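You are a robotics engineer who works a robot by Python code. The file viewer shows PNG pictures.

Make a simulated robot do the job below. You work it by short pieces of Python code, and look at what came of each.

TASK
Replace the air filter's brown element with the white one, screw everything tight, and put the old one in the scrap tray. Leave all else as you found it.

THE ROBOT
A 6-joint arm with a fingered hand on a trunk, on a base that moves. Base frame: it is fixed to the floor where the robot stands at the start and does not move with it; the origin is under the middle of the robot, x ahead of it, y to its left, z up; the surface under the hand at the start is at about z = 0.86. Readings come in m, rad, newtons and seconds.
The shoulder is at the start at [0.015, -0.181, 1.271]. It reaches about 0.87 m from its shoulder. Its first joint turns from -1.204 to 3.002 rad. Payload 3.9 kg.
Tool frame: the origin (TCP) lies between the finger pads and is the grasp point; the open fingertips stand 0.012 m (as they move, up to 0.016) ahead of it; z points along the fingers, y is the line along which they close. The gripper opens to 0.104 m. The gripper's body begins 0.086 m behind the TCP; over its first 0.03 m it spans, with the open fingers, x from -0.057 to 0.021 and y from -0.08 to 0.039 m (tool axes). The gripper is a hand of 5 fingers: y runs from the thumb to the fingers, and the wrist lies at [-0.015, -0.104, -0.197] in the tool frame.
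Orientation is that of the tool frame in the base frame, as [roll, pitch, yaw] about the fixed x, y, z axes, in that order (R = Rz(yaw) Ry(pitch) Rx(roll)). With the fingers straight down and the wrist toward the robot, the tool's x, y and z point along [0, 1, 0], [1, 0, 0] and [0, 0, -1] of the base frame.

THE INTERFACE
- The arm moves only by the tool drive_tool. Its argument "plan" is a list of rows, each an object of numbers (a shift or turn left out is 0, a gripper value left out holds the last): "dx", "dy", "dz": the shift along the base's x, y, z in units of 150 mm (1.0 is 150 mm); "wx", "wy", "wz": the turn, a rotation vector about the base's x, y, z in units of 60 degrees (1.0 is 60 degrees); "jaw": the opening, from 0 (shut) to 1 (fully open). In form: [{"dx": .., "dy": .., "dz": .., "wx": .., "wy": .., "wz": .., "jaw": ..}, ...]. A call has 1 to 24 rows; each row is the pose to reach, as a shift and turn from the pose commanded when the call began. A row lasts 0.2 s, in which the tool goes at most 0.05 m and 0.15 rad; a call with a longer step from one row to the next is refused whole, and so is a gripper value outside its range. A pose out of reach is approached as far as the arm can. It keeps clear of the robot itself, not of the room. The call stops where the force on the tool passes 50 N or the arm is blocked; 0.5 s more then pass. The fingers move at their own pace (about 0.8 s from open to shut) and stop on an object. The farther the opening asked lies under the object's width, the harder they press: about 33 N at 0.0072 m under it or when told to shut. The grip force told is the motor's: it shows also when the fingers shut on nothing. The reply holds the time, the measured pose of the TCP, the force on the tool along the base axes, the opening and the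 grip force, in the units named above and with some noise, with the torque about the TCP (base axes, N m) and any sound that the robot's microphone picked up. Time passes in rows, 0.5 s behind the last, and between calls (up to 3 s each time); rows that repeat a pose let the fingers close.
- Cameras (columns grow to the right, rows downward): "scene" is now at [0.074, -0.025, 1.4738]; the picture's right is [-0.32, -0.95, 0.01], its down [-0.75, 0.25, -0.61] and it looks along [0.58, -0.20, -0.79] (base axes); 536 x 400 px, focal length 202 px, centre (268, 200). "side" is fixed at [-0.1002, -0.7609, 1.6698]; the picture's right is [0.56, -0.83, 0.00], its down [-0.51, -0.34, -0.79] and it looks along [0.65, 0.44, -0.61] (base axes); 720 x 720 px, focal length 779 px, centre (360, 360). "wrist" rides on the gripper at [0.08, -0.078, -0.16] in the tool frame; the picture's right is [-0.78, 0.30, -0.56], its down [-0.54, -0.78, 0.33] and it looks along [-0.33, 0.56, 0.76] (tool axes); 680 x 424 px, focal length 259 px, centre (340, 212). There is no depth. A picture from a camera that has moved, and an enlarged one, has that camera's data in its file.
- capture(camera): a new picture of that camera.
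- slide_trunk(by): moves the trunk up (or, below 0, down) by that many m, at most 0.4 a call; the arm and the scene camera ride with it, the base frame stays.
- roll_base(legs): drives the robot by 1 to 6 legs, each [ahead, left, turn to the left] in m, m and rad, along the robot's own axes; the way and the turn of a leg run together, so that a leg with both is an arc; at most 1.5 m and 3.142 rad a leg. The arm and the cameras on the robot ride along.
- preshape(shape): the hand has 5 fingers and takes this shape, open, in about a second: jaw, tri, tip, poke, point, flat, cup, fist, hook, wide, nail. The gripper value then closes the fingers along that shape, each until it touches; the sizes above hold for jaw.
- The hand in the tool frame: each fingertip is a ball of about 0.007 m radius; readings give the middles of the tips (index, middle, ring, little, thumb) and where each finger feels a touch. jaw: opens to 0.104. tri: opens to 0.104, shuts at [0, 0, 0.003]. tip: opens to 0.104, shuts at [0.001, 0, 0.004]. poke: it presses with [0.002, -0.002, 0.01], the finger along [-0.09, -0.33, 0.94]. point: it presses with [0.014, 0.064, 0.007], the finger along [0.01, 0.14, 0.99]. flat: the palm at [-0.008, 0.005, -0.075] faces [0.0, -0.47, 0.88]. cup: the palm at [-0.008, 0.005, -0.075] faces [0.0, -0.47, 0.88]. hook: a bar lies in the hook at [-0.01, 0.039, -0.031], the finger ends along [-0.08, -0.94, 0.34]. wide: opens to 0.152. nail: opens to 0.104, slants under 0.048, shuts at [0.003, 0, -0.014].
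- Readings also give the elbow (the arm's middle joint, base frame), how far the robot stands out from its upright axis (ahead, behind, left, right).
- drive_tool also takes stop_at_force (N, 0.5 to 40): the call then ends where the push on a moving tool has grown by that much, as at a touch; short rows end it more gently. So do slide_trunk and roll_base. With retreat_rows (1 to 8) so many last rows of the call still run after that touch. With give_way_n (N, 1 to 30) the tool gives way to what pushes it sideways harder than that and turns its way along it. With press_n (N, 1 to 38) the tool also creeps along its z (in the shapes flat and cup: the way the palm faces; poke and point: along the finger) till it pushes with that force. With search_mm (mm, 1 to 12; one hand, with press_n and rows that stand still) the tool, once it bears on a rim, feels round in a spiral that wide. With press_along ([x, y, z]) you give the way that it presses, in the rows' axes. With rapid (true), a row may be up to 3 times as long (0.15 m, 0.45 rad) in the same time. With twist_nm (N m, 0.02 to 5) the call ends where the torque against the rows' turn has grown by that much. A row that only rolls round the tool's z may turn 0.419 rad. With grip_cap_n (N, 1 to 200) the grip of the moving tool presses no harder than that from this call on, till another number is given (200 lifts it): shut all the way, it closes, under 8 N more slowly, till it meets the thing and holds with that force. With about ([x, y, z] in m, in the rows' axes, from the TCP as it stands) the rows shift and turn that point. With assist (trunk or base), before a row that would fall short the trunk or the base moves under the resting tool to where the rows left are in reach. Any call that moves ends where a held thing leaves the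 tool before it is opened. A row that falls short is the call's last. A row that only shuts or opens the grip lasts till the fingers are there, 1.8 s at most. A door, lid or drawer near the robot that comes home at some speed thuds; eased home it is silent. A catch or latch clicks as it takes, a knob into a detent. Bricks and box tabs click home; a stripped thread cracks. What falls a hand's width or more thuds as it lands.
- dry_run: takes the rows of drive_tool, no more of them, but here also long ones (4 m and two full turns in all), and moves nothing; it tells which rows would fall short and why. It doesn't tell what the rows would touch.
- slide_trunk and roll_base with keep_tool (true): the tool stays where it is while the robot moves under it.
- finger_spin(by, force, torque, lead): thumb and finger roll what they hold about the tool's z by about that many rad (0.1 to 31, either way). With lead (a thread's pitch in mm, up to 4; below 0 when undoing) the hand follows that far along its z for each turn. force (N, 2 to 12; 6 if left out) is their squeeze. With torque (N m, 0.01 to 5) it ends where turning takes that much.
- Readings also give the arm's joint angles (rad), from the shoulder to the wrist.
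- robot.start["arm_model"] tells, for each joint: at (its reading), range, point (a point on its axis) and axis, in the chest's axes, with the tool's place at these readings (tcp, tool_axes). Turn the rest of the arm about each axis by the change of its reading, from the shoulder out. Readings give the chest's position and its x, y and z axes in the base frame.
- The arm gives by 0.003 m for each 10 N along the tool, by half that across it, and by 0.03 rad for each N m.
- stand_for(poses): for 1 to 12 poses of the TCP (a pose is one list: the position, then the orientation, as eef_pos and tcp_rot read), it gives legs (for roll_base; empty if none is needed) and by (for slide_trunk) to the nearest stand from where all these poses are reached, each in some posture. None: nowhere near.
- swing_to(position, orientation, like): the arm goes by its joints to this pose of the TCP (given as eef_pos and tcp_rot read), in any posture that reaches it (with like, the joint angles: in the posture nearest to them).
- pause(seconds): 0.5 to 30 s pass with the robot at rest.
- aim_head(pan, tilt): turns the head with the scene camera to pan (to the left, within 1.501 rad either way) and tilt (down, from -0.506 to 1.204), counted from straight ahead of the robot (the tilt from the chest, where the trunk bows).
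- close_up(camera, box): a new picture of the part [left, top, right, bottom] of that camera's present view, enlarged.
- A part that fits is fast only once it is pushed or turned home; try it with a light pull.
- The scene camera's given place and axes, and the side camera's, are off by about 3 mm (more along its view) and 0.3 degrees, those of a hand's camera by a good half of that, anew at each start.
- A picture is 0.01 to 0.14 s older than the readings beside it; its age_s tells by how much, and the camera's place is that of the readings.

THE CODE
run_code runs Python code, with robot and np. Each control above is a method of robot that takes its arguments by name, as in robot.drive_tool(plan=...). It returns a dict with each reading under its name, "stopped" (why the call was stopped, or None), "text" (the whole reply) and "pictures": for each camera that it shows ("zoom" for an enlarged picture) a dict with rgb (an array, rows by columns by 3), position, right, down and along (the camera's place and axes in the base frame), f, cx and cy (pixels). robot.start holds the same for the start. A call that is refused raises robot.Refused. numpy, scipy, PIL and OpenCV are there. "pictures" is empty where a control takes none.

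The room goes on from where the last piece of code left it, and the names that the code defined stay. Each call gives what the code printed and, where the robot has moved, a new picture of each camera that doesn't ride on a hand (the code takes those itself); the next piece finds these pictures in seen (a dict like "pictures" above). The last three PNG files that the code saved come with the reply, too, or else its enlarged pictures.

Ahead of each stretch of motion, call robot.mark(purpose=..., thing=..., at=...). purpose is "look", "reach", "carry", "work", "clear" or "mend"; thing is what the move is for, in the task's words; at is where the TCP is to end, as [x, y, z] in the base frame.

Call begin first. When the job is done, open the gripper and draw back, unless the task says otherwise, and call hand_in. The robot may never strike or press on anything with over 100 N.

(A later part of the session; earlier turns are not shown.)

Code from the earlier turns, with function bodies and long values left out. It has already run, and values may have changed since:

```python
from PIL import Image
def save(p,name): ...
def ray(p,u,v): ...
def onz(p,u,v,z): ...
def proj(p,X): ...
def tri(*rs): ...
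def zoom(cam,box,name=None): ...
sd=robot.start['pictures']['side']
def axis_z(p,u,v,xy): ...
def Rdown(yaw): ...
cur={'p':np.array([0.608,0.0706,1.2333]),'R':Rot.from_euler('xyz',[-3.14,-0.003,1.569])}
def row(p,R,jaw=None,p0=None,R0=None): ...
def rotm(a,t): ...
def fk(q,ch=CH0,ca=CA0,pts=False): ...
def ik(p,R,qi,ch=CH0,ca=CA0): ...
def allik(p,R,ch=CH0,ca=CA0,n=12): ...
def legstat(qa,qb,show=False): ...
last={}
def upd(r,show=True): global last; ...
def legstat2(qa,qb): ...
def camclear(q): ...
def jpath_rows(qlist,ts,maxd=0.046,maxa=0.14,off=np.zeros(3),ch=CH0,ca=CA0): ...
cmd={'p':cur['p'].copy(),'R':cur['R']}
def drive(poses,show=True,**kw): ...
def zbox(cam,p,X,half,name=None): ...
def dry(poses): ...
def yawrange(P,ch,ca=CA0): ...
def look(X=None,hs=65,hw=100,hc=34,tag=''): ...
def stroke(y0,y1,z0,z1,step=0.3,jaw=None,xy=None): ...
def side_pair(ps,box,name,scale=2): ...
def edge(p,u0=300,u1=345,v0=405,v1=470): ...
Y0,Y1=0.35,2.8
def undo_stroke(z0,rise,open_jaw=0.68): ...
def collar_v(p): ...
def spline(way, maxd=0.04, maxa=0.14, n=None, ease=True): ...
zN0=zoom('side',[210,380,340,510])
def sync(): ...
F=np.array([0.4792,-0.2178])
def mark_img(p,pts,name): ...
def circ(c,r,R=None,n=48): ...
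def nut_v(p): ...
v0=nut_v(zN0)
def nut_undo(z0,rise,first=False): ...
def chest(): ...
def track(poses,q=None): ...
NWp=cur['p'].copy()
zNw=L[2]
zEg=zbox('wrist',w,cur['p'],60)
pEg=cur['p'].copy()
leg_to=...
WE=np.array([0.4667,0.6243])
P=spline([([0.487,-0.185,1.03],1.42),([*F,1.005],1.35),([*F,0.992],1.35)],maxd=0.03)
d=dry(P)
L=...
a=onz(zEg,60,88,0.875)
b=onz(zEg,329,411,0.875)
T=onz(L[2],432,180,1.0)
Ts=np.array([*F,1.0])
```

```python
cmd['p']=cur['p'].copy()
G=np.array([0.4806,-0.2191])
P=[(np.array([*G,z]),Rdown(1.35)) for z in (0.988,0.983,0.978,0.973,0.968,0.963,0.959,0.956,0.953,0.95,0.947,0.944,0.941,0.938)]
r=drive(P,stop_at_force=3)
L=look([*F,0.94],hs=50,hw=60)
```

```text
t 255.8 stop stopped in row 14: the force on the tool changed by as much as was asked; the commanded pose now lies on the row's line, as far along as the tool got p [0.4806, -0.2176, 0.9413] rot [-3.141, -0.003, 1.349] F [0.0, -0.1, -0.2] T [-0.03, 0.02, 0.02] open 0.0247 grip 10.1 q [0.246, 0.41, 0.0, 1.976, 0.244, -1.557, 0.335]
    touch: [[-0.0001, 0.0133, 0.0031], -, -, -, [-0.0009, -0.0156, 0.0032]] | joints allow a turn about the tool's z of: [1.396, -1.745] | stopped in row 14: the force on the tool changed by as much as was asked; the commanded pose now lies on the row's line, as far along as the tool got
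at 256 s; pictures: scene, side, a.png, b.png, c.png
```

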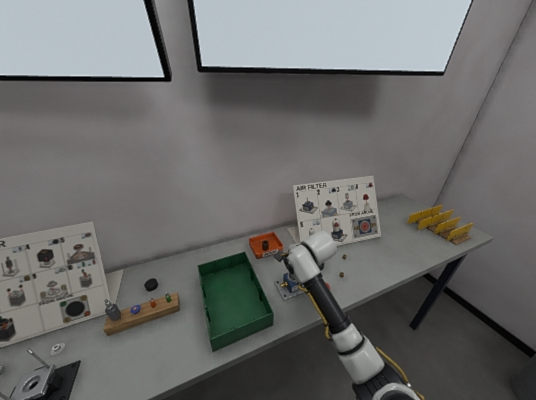

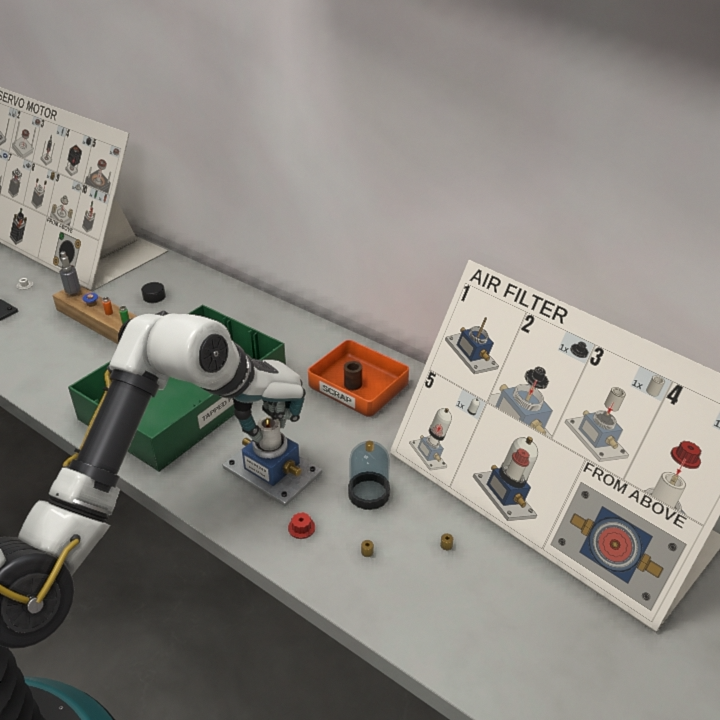

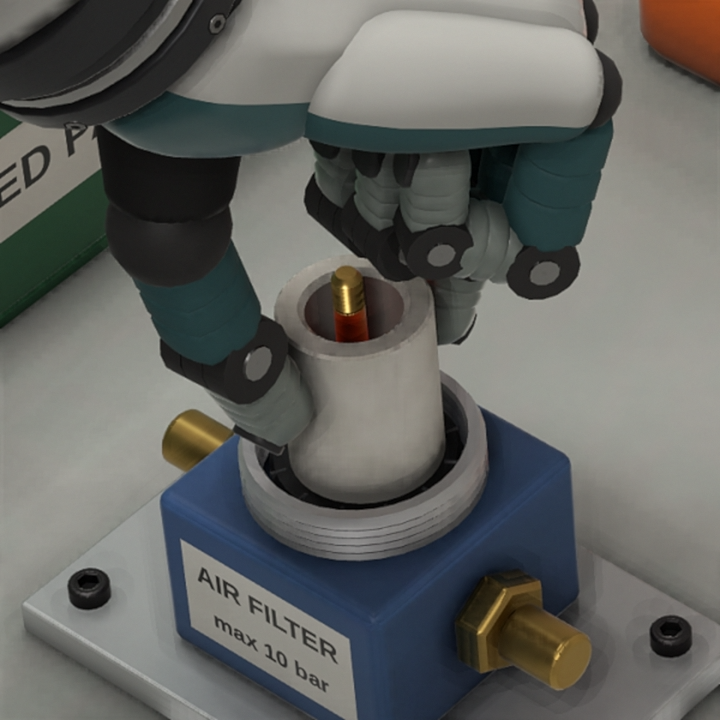

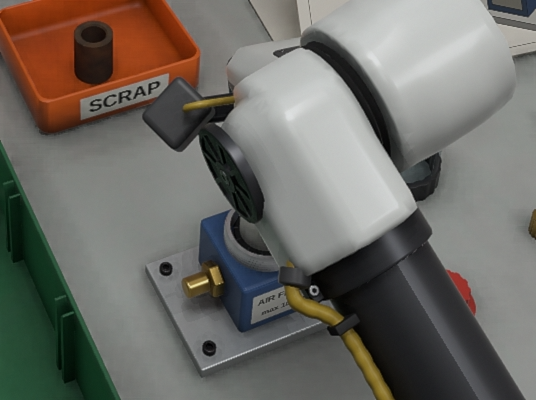

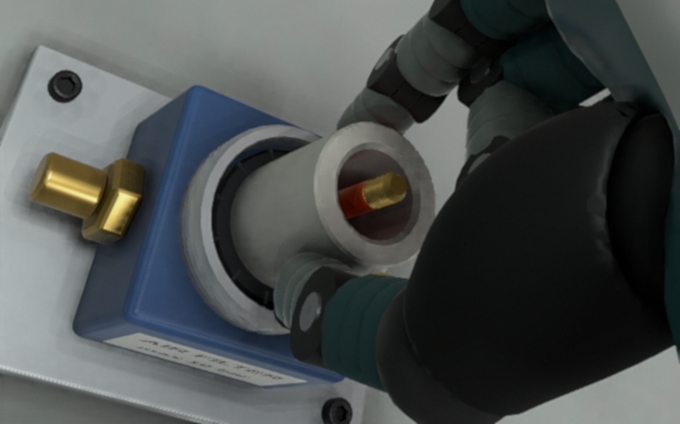

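```python
robot.mark(purpose='clear',thing='white element',at=[*F,0.98])
P=[(cmd['p'].copy(),cmd['R'],0.47)]
P+=spline([([*cmd['p'][:2],0.975],1.33,0.47),([0.468,-0.238,0.986],1.25,0.47),([0.437,-0.297,0.95],1.08,0.45),([0.4205,-0.318,0.912],1.0,0.42),([0.4202,-0.3186,0.897],1.0,0.42)],maxd=0.028)
d=dry(P);print(d)
if d.startswith('every'):
    robot.mark(purpose='reach',thing='red nut',at=[0.42,-0.3185,0.8785])
    r=drive(P)
    L=look([0.42,-0.3185,0.875],hs=50,hw=60)
    zE2=zoom('side',[210,380,340,510],'b.png')
```

```text
every row is in reach
t 259.1 stop None p [0.4197, -0.3203, 0.8976] rot [3.139, 0.005, 1.004] F [0.5, -0.1, 0.8] T [0.0, -0.02, 0.01] open 0.0445 grip 0.1 q [-0.066, 0.759, 0.0, 1.962, 0.288, -1.33, 0.843]
    joints allow a turn about the tool's z of: [1.222, -2.269]
at 259 s; pictures: scene, side, a.png, c.png, b.png
```

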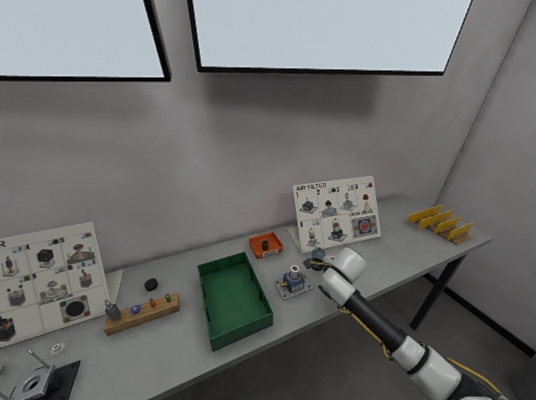

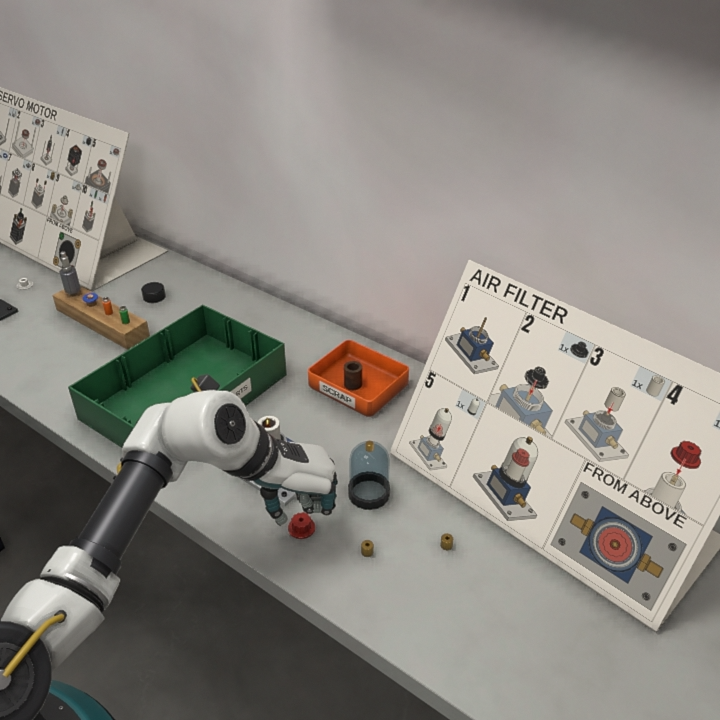

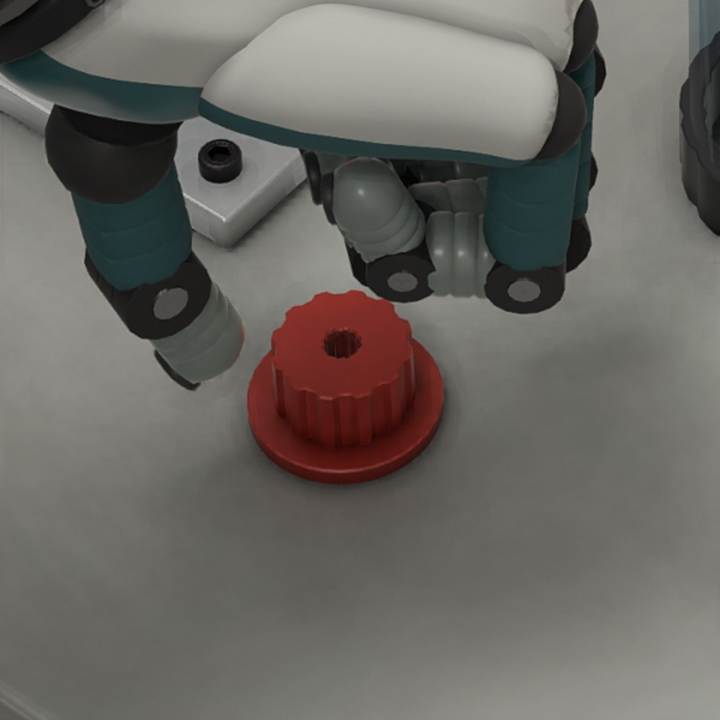

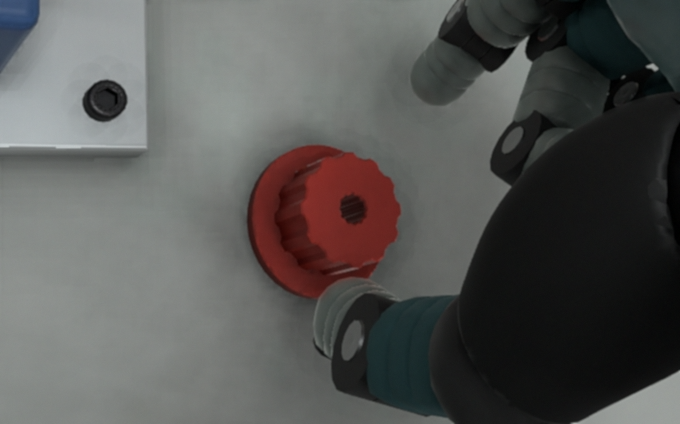

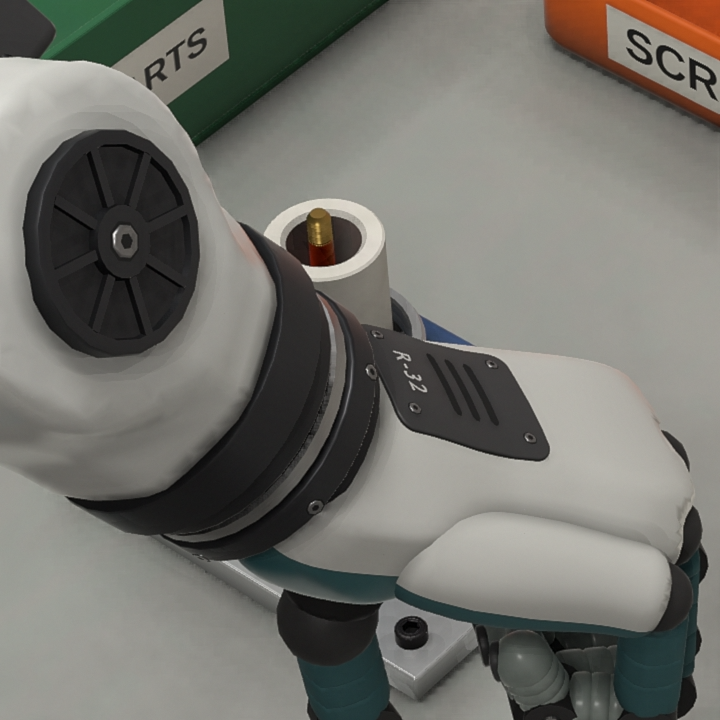

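```python
print(tri(ray(L[2],353,210),ray(L[0],342,343)),onz(L[2],353,210,0.8812),onz(zNw,341,215,0.8812),NWp)
N2=NWp[:2]+(onz(L[2],353,210,0.8812)-onz(zNw,341,215,0.8812))[:2];print(N2)
cmd['p']=cur['p'].copy()
P=[(np.array([*N2,z]),Rdown(1.0),0.4) for z in (0.89,0.882,0.8788,0.8788)]+[(np.array([*N2,0.8788]),Rdown(1.0),0.0)]
r=drive(P,grip_cap_n=10);print(r['fingertips'])
w=robot.capture(camera='wrist')['pictures']['wrist'];zNg=zbox('wrist',w,cur['p'],60,'a.png');pNg=cur['p'].copy()
```

```text
(array([ 0.4183, -0.3173,  0.8816]), [0.001132713312508383, 0.0011327133125083576]) [ 0.4194 -0.3182  0.8812] [ 0.4185 -0.3159  0.8812] [ 0.4196 -0.3182  0.8777]
[ 0.4205 -0.3205]
t 262.0 stop None p [0.4213, -0.3219, 0.8785] rot [3.139, 0.005, 1.004] F [1.9, -0.7, 0.6] T [0.02, 0.0, -0.02] open 0.0222 grip 9.6 q [-0.066, 0.709, 0.0, 1.92, 0.25, -1.293, 0.813]
    mean force: [-0.05, 0.0, 0.2] | touch: [[-0.0004, 0.0118, 0.0042], -, -, -, [0.0002, -0.0132, 0.0019]] | joints allow a turn about the tool's z of: [1.396, -2.269]
[[0.0012, 0.0159, 0.0043], [-0.0081, -0.0026, -0.0512], [-0.0243, -0.0067, -0.0606], [-0.0347, -0.0086, -0.0673], [0.0001, -0.0188, 0.0014]]
at 262 s; pictures: scene, side, a.png
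```

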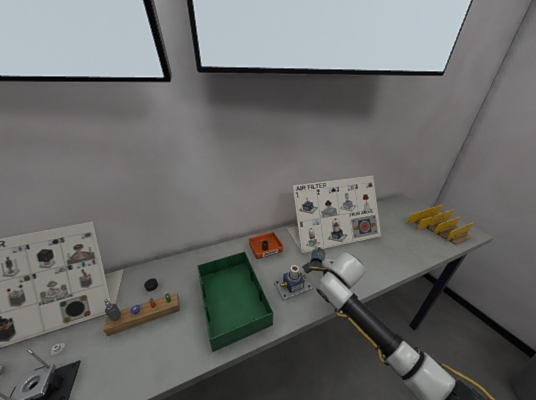

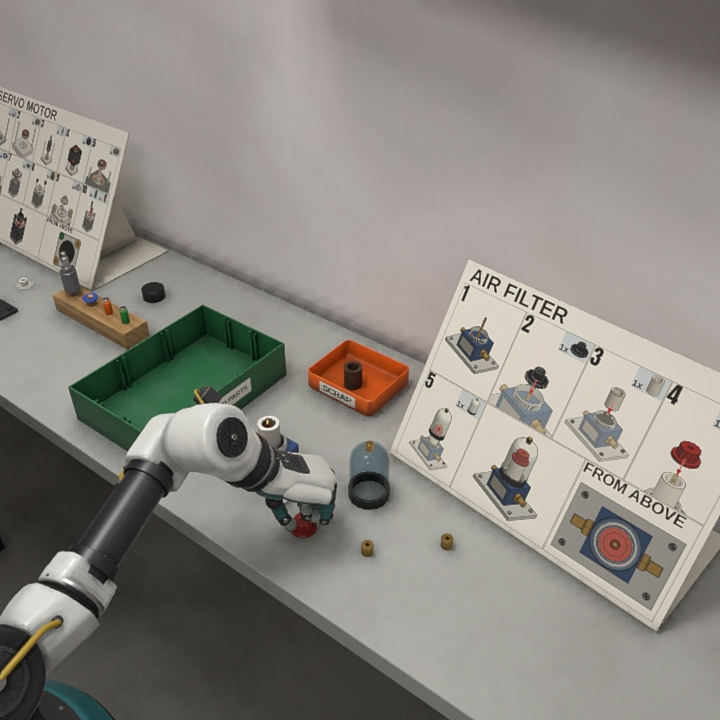

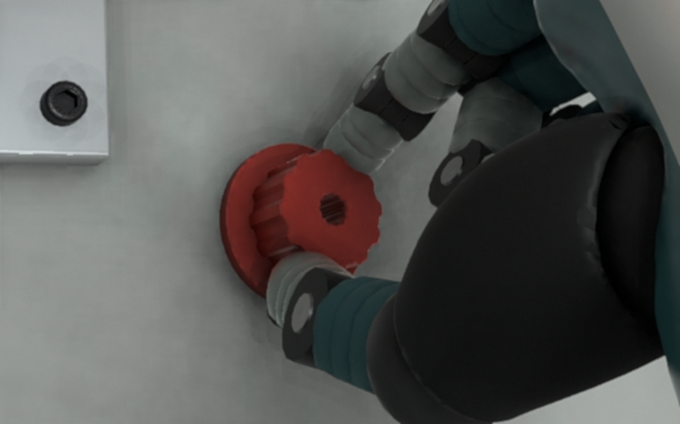

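```python
cmd['p']=cur['p'].copy()
G=np.array([0.480,-0.218])
robot.mark(purpose='carry',thing='red nut',at=[*G,0.974])
P=spline([([0.423,-0.319,0.905],1.05),([0.447,-0.285,0.962],1.4),([0.473,-0.232,0.996],1.95),([*G,0.993],2.45),([*G,0.985],2.8)],maxd=0.028)
print(len(P),track(P).round(2)[:,1]);d=dry(P);print(d)
if d.startswith('every'):
    r=drive(P)
    L=look([*F,0.96],hs=45,hw=55,hc=22)
```

```text
17 [0.75 0.81 0.85 0.87 0.88 0.87 0.85 0.82 0.8  0.79 0.77 0.75 0.74 0.72 0.7  0.68 0.66]
every row is in reach
t 265.9 stop None p [0.482, -0.2163, 0.9851] rot [3.14, 0.004, 2.799] F [-0.7, -0.5, -0.2] T [0.01, 0.03, 0.01] open 0.0221 grip 10.1 q [0.571, 0.668, 0.0, 1.621, 1.304, -1.833, -0.934]
    touch: [[-0.0001, 0.0119, 0.0034], -, -, -, [0.0007, -0.0133, 0.002]] | joints allow a turn about the tool's z of: [2.793, -0.175]
at 266 s; pictures: scene, side, a.png, b.png, c.png
```

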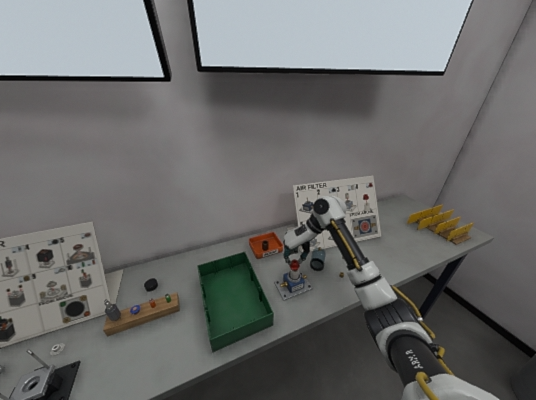

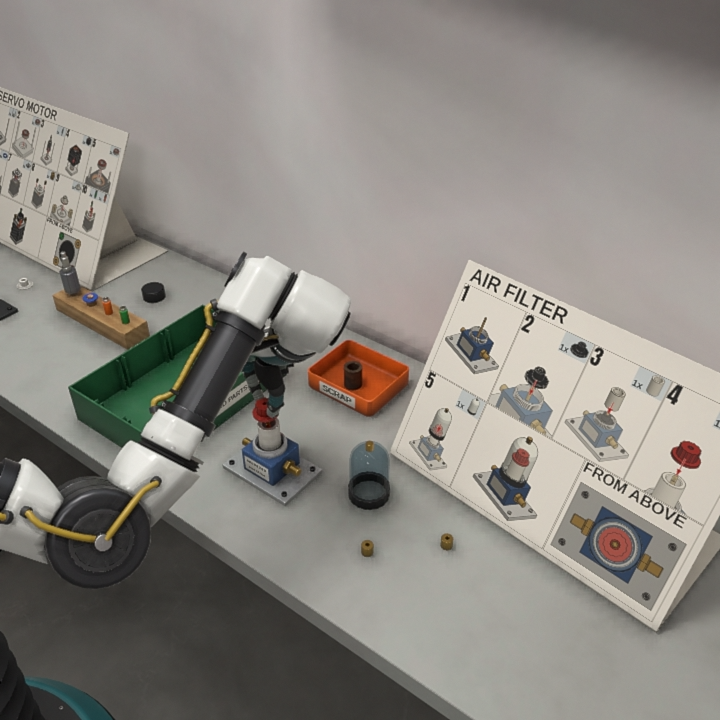

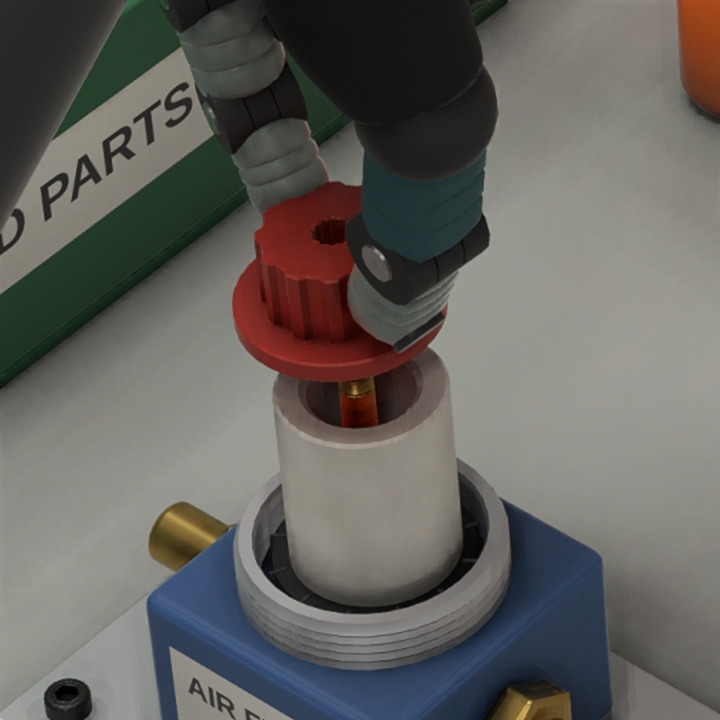

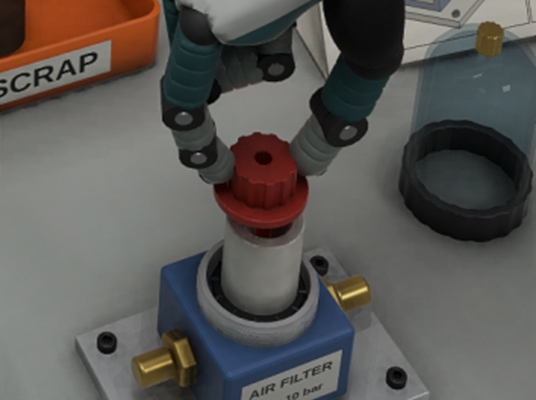

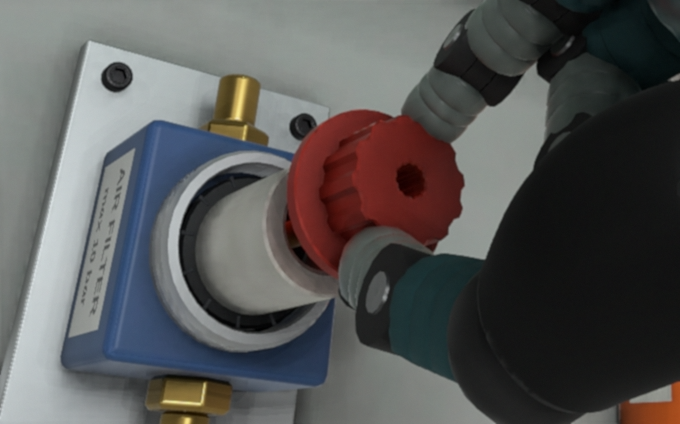

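```python
def offs(p,uv_ref,z_ref,uv,z):
    A=onz(p,*uv_ref,z_ref);B=onz(p,*uv,z);d=(A-p['position'])[:2];d/=np.linalg.norm(d);n=np.array([-d[1],d[0]])
    return n,float((B-A)[:2]@n)
def solve(cs):
    for n,v in cs: print(n,round(v*1000,2))
    return np.linalg.lstsq(np.array([c[0] for c in cs]),np.array([c[1] for c in cs]),rcond=None)[0]
for k,(p,n) in enumerate(zip(L,'abc')):
    im=Image.fromarray(p['rgb']);
    box={0:(200,160,530,680),1:(180,110,340,360),2:(140,90,480,370)}[k]
    s={0:2,1:4,2:3}[k]
    im.crop(box).resize(((box[2]-box[0])*s,(box[3]-box[1])*s),Image.BICUBIC).save(n+'.png')
cs=[offs(L[0],(372,551),0.924,(331,231),0.988),offs(L[1],(258,283),0.924,(263,158),0.988),offs(L[2],(252,250),0.924,(411,181),0.988)]
print(solve(cs))
print(tri(ray(L[0],331,231),ray(L[1],263,158),ray(L[2],411,181)),tri(ray(L[0],372,551),ray(L[1],258,283),ray(L[2],252,250)))
```

```text
[-0.6849  0.7286] 1.6
[0.6043 0.7967] 2.87
[-0.4074  0.9133] 2.59
[0.0008 0.0031]
(array([ 0.4803, -0.2141,  0.9848]), [0.0015228851369016036, 0.0013774701998313576, 0.001888465497157273]) (array([ 0.4794, -0.2175,  0.9143]), [0.0012919781885314561, 0.0007972919569010059, 0.0018132894132712619])
at 266 s; pictures: a.png, b.png, c.png
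```

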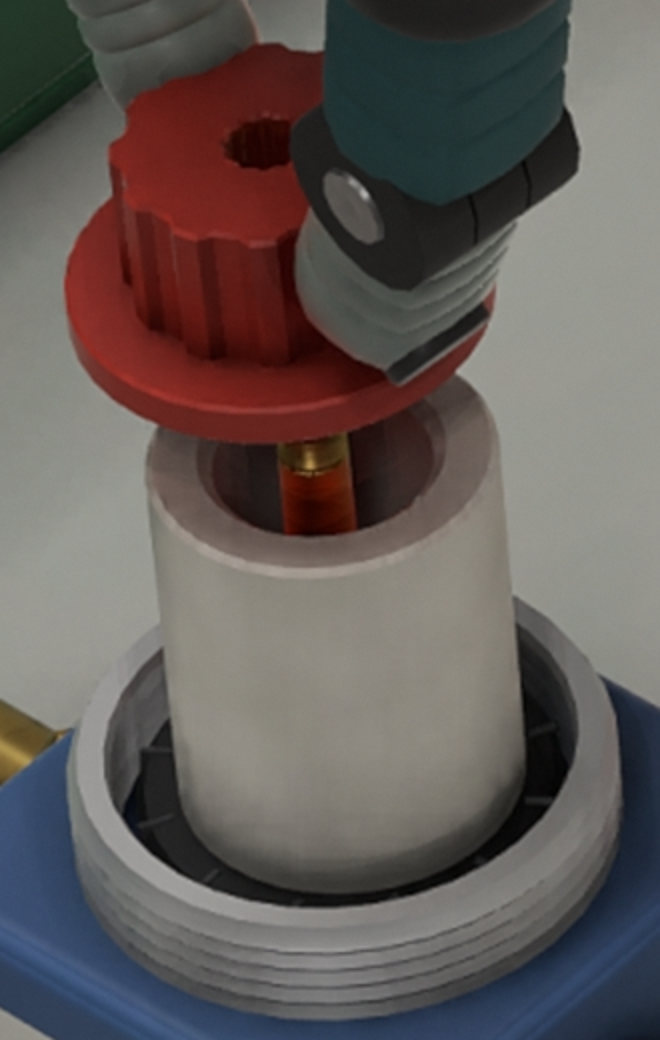

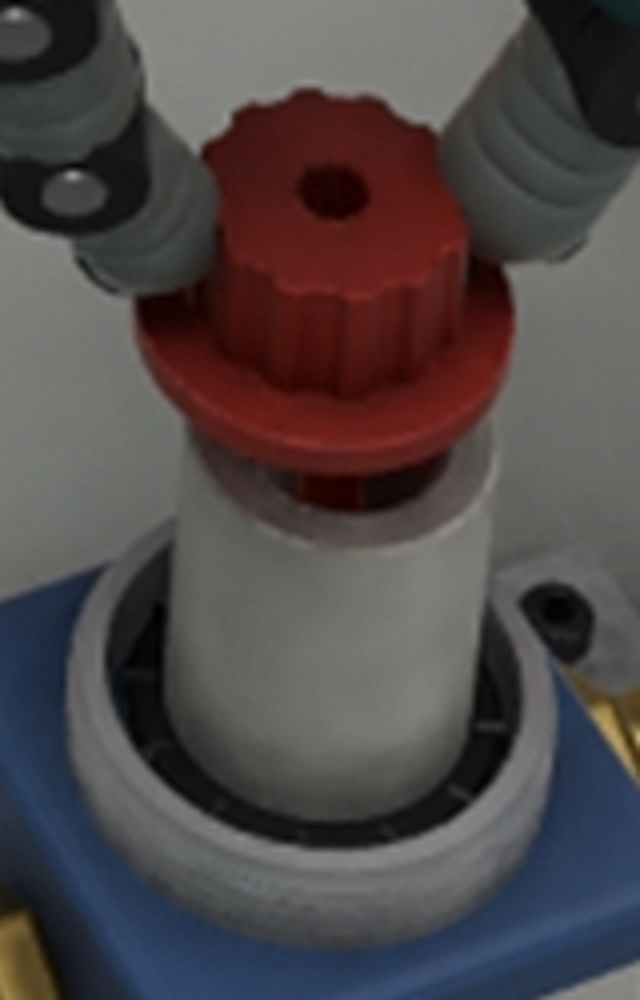

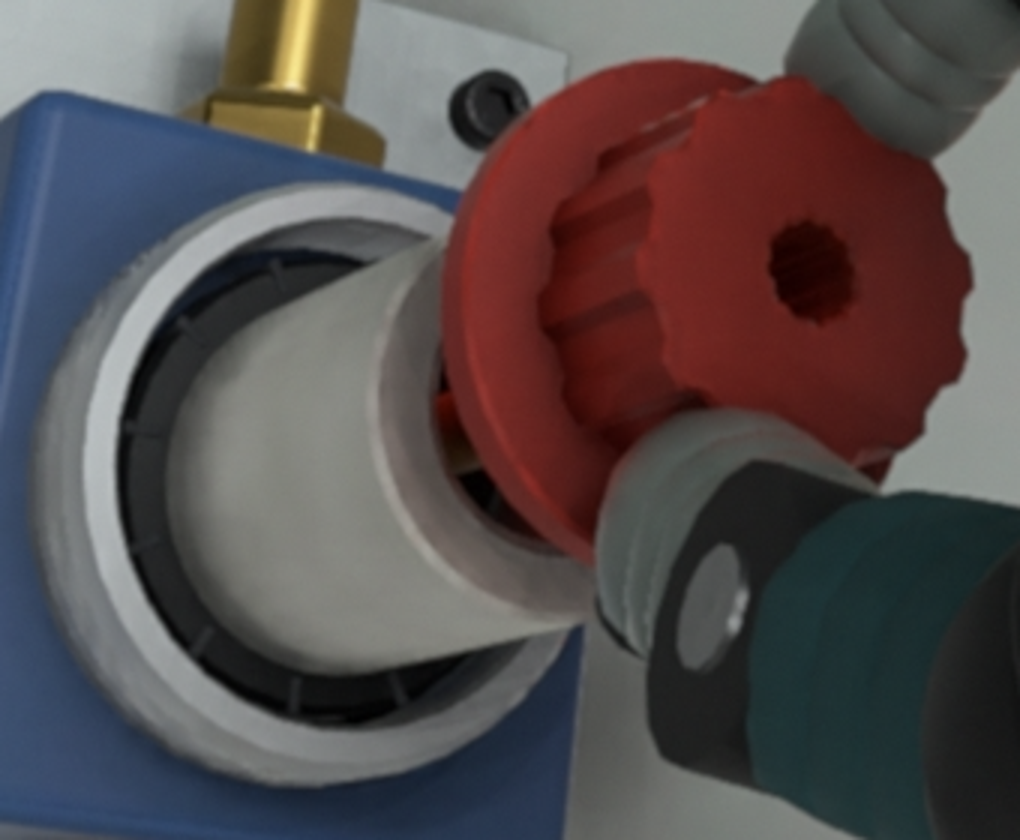

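```python
cmd['p']=cur['p'].copy()
G=np.array([0.4812,-0.2192])
P=[(np.array([*G,z]),Rdown(2.8)) for z in (0.984,0.9825,0.981,0.9795,0.978,0.9765,0.975,0.9735,0.972,0.9705,0.969)]
r=drive(P,stop_at_force=2.5)
L=look([*F,0.96],hs=45,hw=55,hc=22)
zz=zoom('side',[210,380,340,510]);print('rise',(v0-nut_v(zz))/2.95)
```

```text
t 268.3 stop stopped in row 9: the force on the tool changed by as much as was asked; the commanded pose now lies on the row's line, as far along as the tool got p [0.4794, -0.2185, 0.9739] rot [3.138, 0.004, 2.799] F [0.8, 1.8, -0.5] T [0.02, -0.03, -0.03] open 0.0221 grip 9.7 q [0.555, 0.668, 0.0, 1.604, 1.299, -1.813, -0.958]
    touch: [[0.0002, 0.0119, 0.004], -, -, -, [-0.0004, -0.0131, 0.002]] | joints allow a turn about the tool's z of: [2.793, -0.175] | stopped in row 9: the force on the tool changed by as much as was asked; the commanded pose now lies on the row's line, as far along as the tool got
rise 4.164193328060372
at 268 s; pictures: scene, side, a.png, b.png, c.png
```

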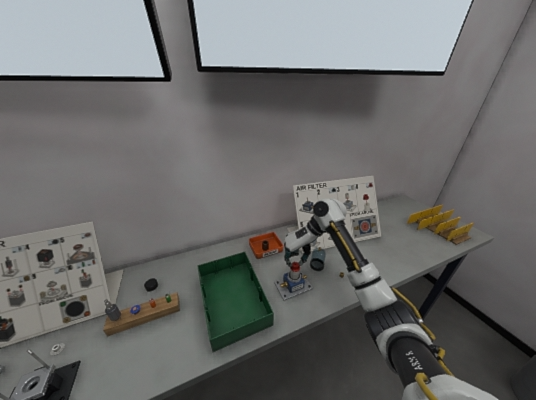

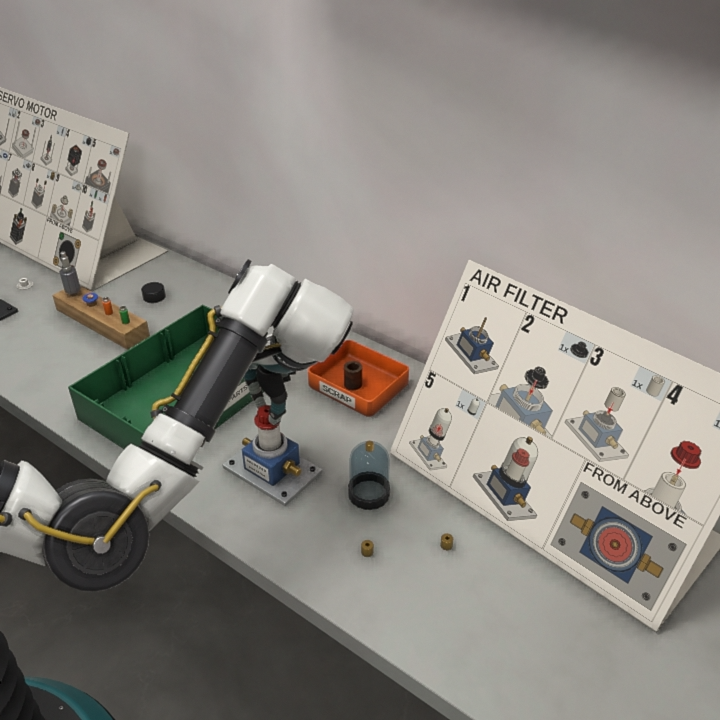

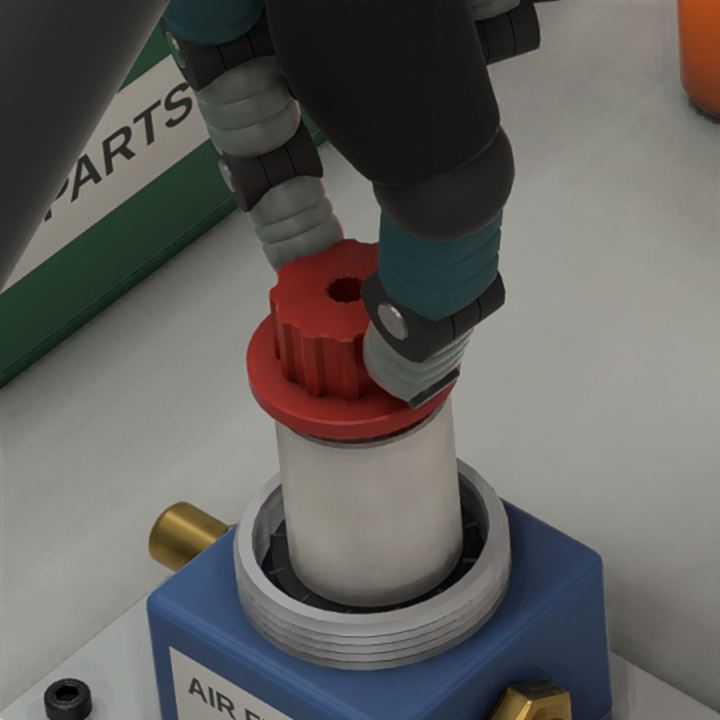

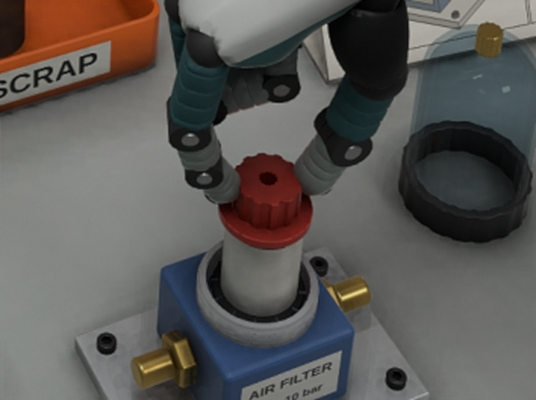

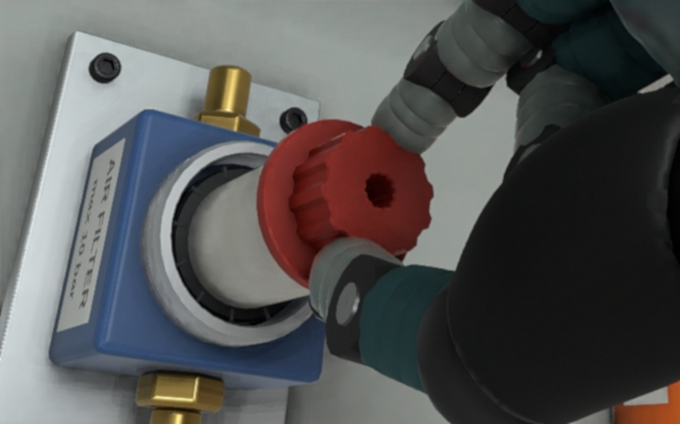

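```python
cmd['p']=cur['p'].copy()
F=np.array([0.4796,-0.2181])
robot.mark(purpose='work',thing='red nut (screw on)',at=[*F,0.9692])
P=[(np.array([*F,0.973]),Rdown(2.8))]+stroke(Y1,Y0,0.973,0.9722,0.205)
P+=[P[-1]]
r=drive(P,twist_nm=0.15)
zz=zoom('side',[210,380,340,510]);print('rise',(v0-nut_v(zz))/2.95)
L=look([*F,0.96],hs=45,hw=55,hc=22)
```

```text
t 271.4 stop None p [0.4784, -0.2186, 0.9732] rot [-3.139, -0.004, 0.35] F [-0.8, 0.4, 0.1] T [0.01, -0.04, 0.0] open 0.0217 grip 9.9 q [0.487, 0.072, 0.0, 1.731, -0.559, -1.88, 0.932]
    touch: [[-0.0007, 0.0112, 0.0044], -, -, -, [-0.0002, -0.0135, 0.0017]] | joints allow a turn about the tool's z of: [0.349, -2.618]
rise 4.000715827709952
at 271 s; pictures: scene, side, a.png, b.png, c.png
```

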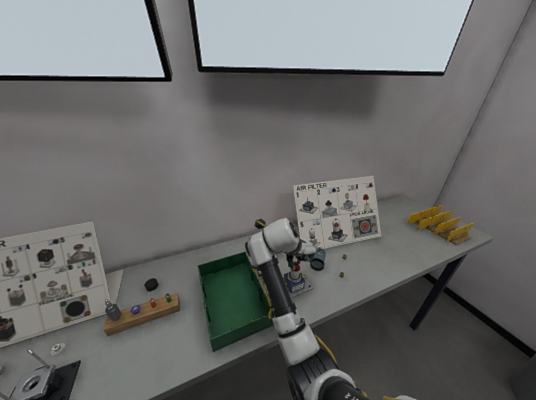

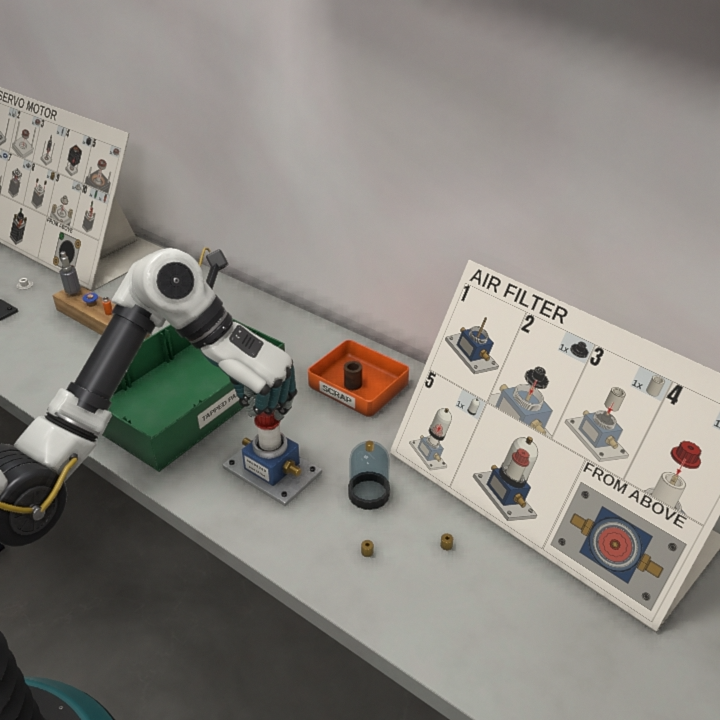

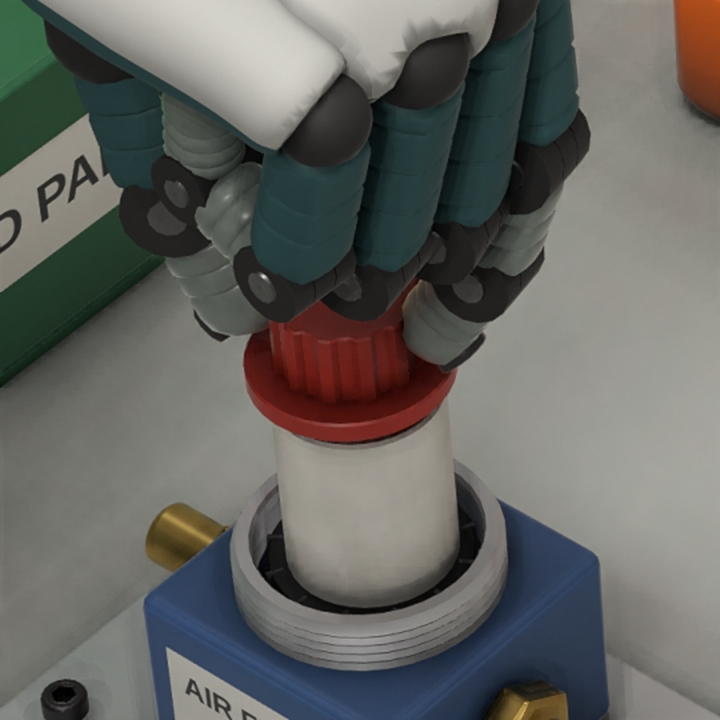

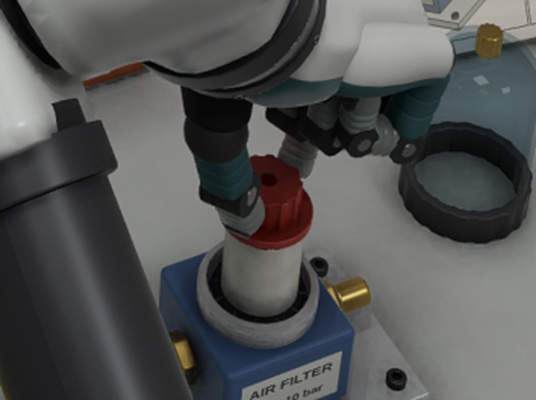

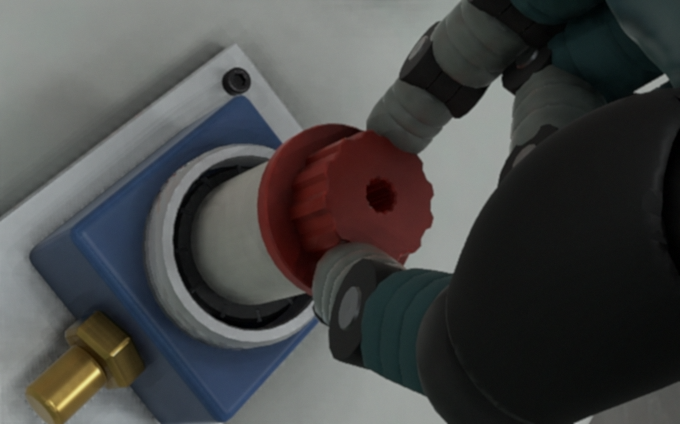

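```python
def do_stroke(z0,drop,oj,y1=Y0,step=0.205,twist=0.15,cap=10,push=0.0007):
    A=[(cmd['p'].copy(),cmd['R'],oj)]
    yc=cmd['R'].as_euler('xyz')[2]
    A+=stroke(yc,Y1,cmd['p'][2],z0,0.36,oj)
    A+=[(np.array([*F,z0]),Rdown(Y1),oj),(np.array([*F,z0]),Rdown(Y1),0.0)]
    r=drive(A,show=False,grip_cap_n=cap)
    print('  grip',r['eef_pos'],r['ft_force'],r['torque'],r['opening'],r['stopped'])
    if r['stopped']: return r
    B=stroke(Y1,y1,z0-push,z0-push-drop,step,0.0)
    return drive(B,twist_nm=twist)
h=4.0
for k in range(2):
    cmd['p'][2]=cur['p'][2]-last['ft_force'][2]*0.0002
    r=do_stroke(0.9697+h/1000,0.0008,0.37)
    zz=zoom('side',[210,380,340,510]);h=(v0-nut_v(zz))/2.95;print('rise',h)
    if r['stopped']:break
side_pair([zN0,zz],(220,120,420,320),'a.png',3)
```

```text
grip [0.4795, -0.2186, 0.9739] [0.1, 2.0, -0.2] [0.02, 0.02, 0.03] 0.0198 None
t 278.9 stop None p [0.4799, -0.2198, 0.9731] rot [3.141, 0.001, 0.352] F [-0.2, 1.4, 1.7] T [0.04, 0.03, -0.01] open 0.0204 grip 9.9 q [0.485, 0.07, 0.0, 1.724, -0.564, -1.873, 0.93]
    touch: [[0.0, 0.0119, 0.0042], -, -, -, [-0.0001, -0.013, 0.003]] | joints allow a turn about the tool's z of: [0.349, -2.618]
rise 3.6777416385818804
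  grip [0.4798, -0.2193, 0.9729] [0.8, 2.3, 0.4] [0.01, 0.01, 0.02] 0.0184 None
t 286.4 stop None p [0.479, -0.2191, 0.9728] rot [3.139, -0.007, 0.351] F [-0.9, -1.9, 0.2] T [0.01, 0.0, 0.03] open 0.0179 grip 10.1 q [0.48, 0.07, 0.0, 1.733, -0.562, -1.869, 0.937]
    touch: [[-0.0005, 0.0119, 0.0039], -, -, -, [0.0006, -0.0143, 0.0029]] | joints allow a turn about the tool's z of: [0.349, -2.618]
rise 3.299144639231021
at 286 s; pictures: scene, side, a.png
```

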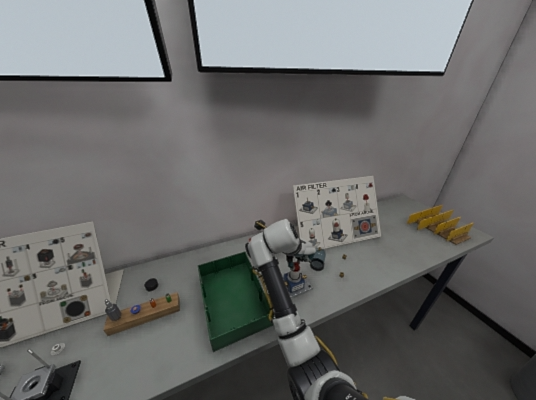

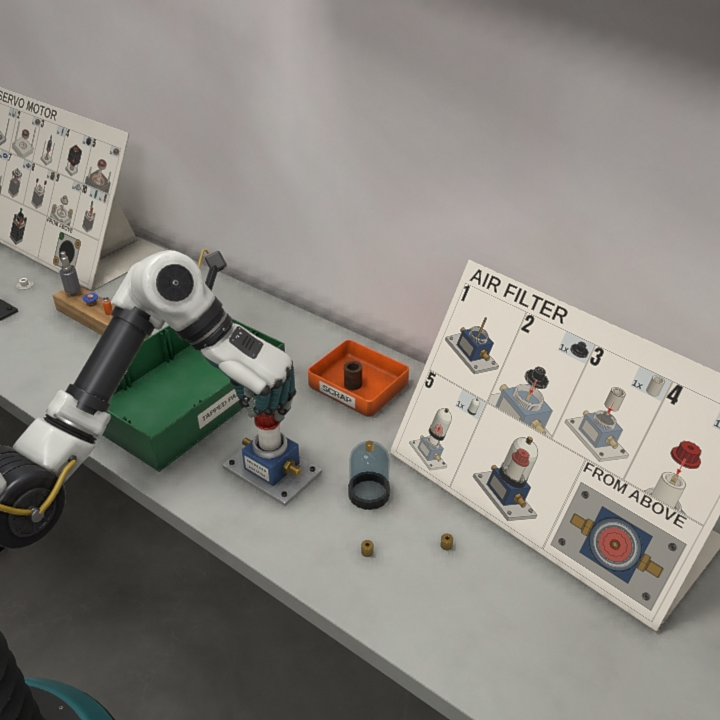

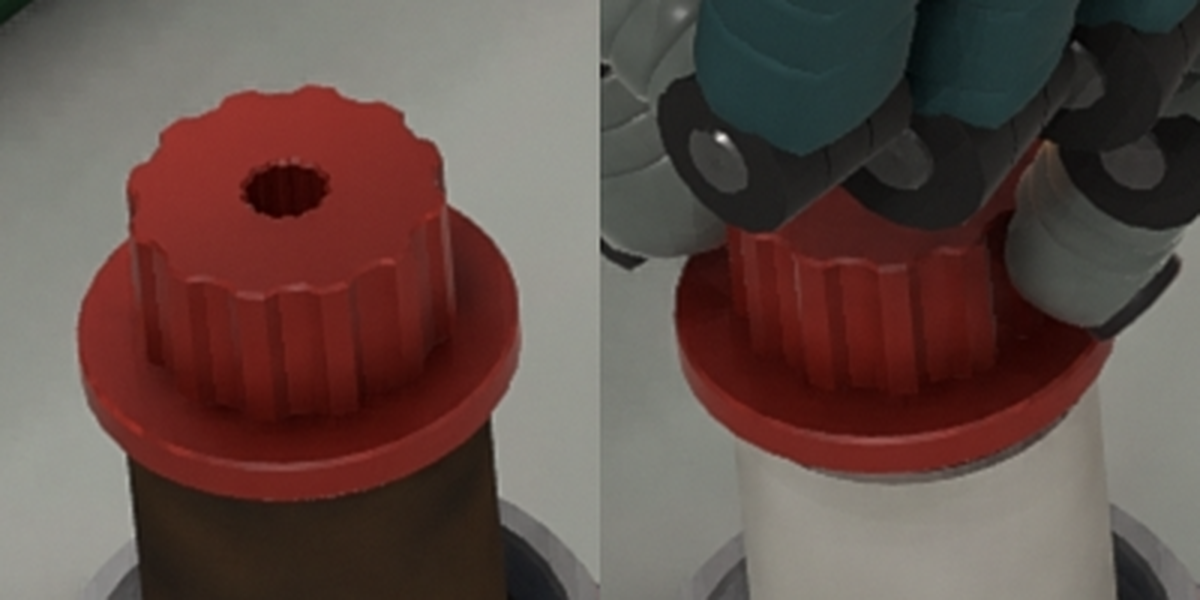

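```python
def nut_v2(p):
    # edge between the flange's bright rim and its side is unaffected by the element's colour: use the red channel drop / green rise
    a=p['rgb'][230:320,300:325].astype(float); m=(a[...,0]-a[...,1]).mean(1)
    top=np.median(m[(m>45)][-6:]); i=np.where(m>top*0.55)[0].max(); return 230+i+(m[i]-top*0.55)/(m[i]-m[i+1])
v02=nut_v2(zN0);print((v02-nut_v2(zz))/2.95)
h=(v02-nut_v2(zz))/2.95
for k in range(9):
    cmd['p'][2]=cur['p'][2]-last['ft_force'][2]*0.0002
    r=do_stroke(0.9697+h/1000,0.0006,0.37,twist=0.1,push=0.0003)
    zz=zoom('side',[210,380,340,510]);h=(v02-nut_v2(zz))/2.95;print('rise',h)
    if r['stopped'] or h<0.65:break
side_pair([zN0,zz],(220,120,420,320),'a.png',3)
```

```text
3.0764888977858202
  grip [0.4794, -0.219, 0.9713] [0.0, 0.0, -1.0] [-0.01, 0.02, 0.01] 0.0227 None
t 293.7 stop None p [0.4794, -0.2187, 0.9707] rot [3.14, -0.001, 0.351] F [-2.5, 1.6, 1.5] T [-0.03, 0.0, 0.02] open 0.0209 grip 10.4 q [0.482, 0.072, 0.0, 1.724, -0.559, -1.871, 0.937]
    touch: [[-0.0014, 0.0125, 0.0034], -, -, -, [0.0013, -0.0137, 0.0029]] | joints allow a turn about the tool's z of: [0.349, -2.618]
rise 2.6664153755502404
  grip [0.4797, -0.2187, 0.9732] [1.5, 2.0, 0.4] [0.03, -0.04, -0.01] 0.0187 None
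t 301.0 stop None p [0.4782, -0.22, 0.9721] rot [3.14, 0.0, 0.352] F [-4.5, 0.0, 2.3] T [-0.01, 0.0, 0.04] open 0.0192 grip 10.0 q [0.482, 0.073, 0.0, 1.731, -0.557, -1.874, 0.93]
    touch: [[0.0013, 0.0102, 0.0042], -, -, -, [0.0006, -0.0142, 0.0028]] | joints allow a turn about the tool's z of: [0.349, -2.618]
rise 2.3079261879406388
  grip [0.481, -0.2178, 0.9726] [2.0, 1.4, -0.2] [-0.02, 0.01, -0.02] 0.0209 None
t 309.1 stop None p [0.4799, -0.2188, 0.9707] rot [-3.139, -0.003, 0.353] F [-2.4, -0.9, 1.5] T [0.02, 0.01, 0.0] open 0.0205 grip 10.5 q [0.482, 0.073, 0.0, 1.73, -0.555, -1.871, 0.935]
    touch: [[0.0008, 0.0117, 0.0042], -, -, -, [-0.0014, -0.0138, 0.0029]] | joints allow a turn about the tool's z of: [0.349, -2.618]
rise 2.0113306297875266
  grip [0.4807, -0.2184, 0.9721] [2.4, 1.6, 0.8] [0.04, -0.05, -0.04] 0.017 None
t 316.6 stop None p [0.479, -0.2196, 0.972] rot [3.14, -0.004, 0.349] F [-1.0, -0.6, 0.1] T [-0.06, -0.01, 0.04] open 0.0182 grip 9.6 q [0.48, 0.072, 0.0, 1.731, -0.559, -1.871, 0.939]
    touch: [[0.0008, 0.0108, 0.0037], -, -, -, [0.0005, -0.0139, 0.003]] | joints allow a turn about the tool's z of: [0.349, -2.618]
rise 1.6460763924993767
  grip [0.4802, -0.2176, 0.9703] [0.0, 1.5, 0.1] [0.02, 0.02, 0.02] 0.0203 None
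t 323.4 stop None p [0.4783, -0.2191, 0.9708] rot [3.137, -0.001, 0.346] F [-1.6, -1.2, 0.3] T [-0.01, 0.02, 0.03] open 0.0194 grip 9.9 q [0.478, 0.066, 0.0, 1.726, -0.569, -1.868, 0.939]
    touch: [[-0.0008, 0.0131, 0.0038], -, -, -, [-0.0003, -0.013, 0.0029]] | joints allow a turn about the tool's z of: [0.349, -2.618]
rise 1.2425623923752096
  grip [0.4799, -0.2183, 0.9693] [-0.2, 1.5, 1.2] [-0.01, -0.03, 0.03] 0.0209 None
t 330.8 stop None p [0.4791, -0.219, 0.9687] rot [3.138, 0.002, 0.348] F [-3.1, -0.1, 0.3] T [-0.01, 0.01, 0.04] open 0.0204 grip 10.1 q [0.48, 0.068, 0.0, 1.721, -0.564, -1.868, 0.939]
    touch: [[-0.0015, 0.012, 0.0039], -, -, -, [-0.0003, -0.0132, 0.0034]] | joints allow a turn about the tool's z of: [0.349, -2.618]
rise 0.8343416340880471
  grip [0.479, -0.2192, 0.9702] [0.3, 0.4, 0.3] [-0.01, 0.03, -0.02] 0.0233 None
t 337.6 stop None p [0.4782, -0.2191, 0.9706] rot [3.135, -0.004, 0.349] F [-1.8, -1.2, 0.7] T [0.01, 0.01, 0.01] open 0.0205 grip 9.5 q [0.476, 0.068, 0.0, 1.731, -0.564, -1.866, 0.939]
    touch: [[-0.0006, 0.0131, 0.0041], -, -, -, [0.0008, -0.0126, 0.0034]] | joints allow a turn about the tool's z of: [0.349, -2.618]
rise 0.4444431926318406
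at 338 s; pictures: scene, side, a.png
```

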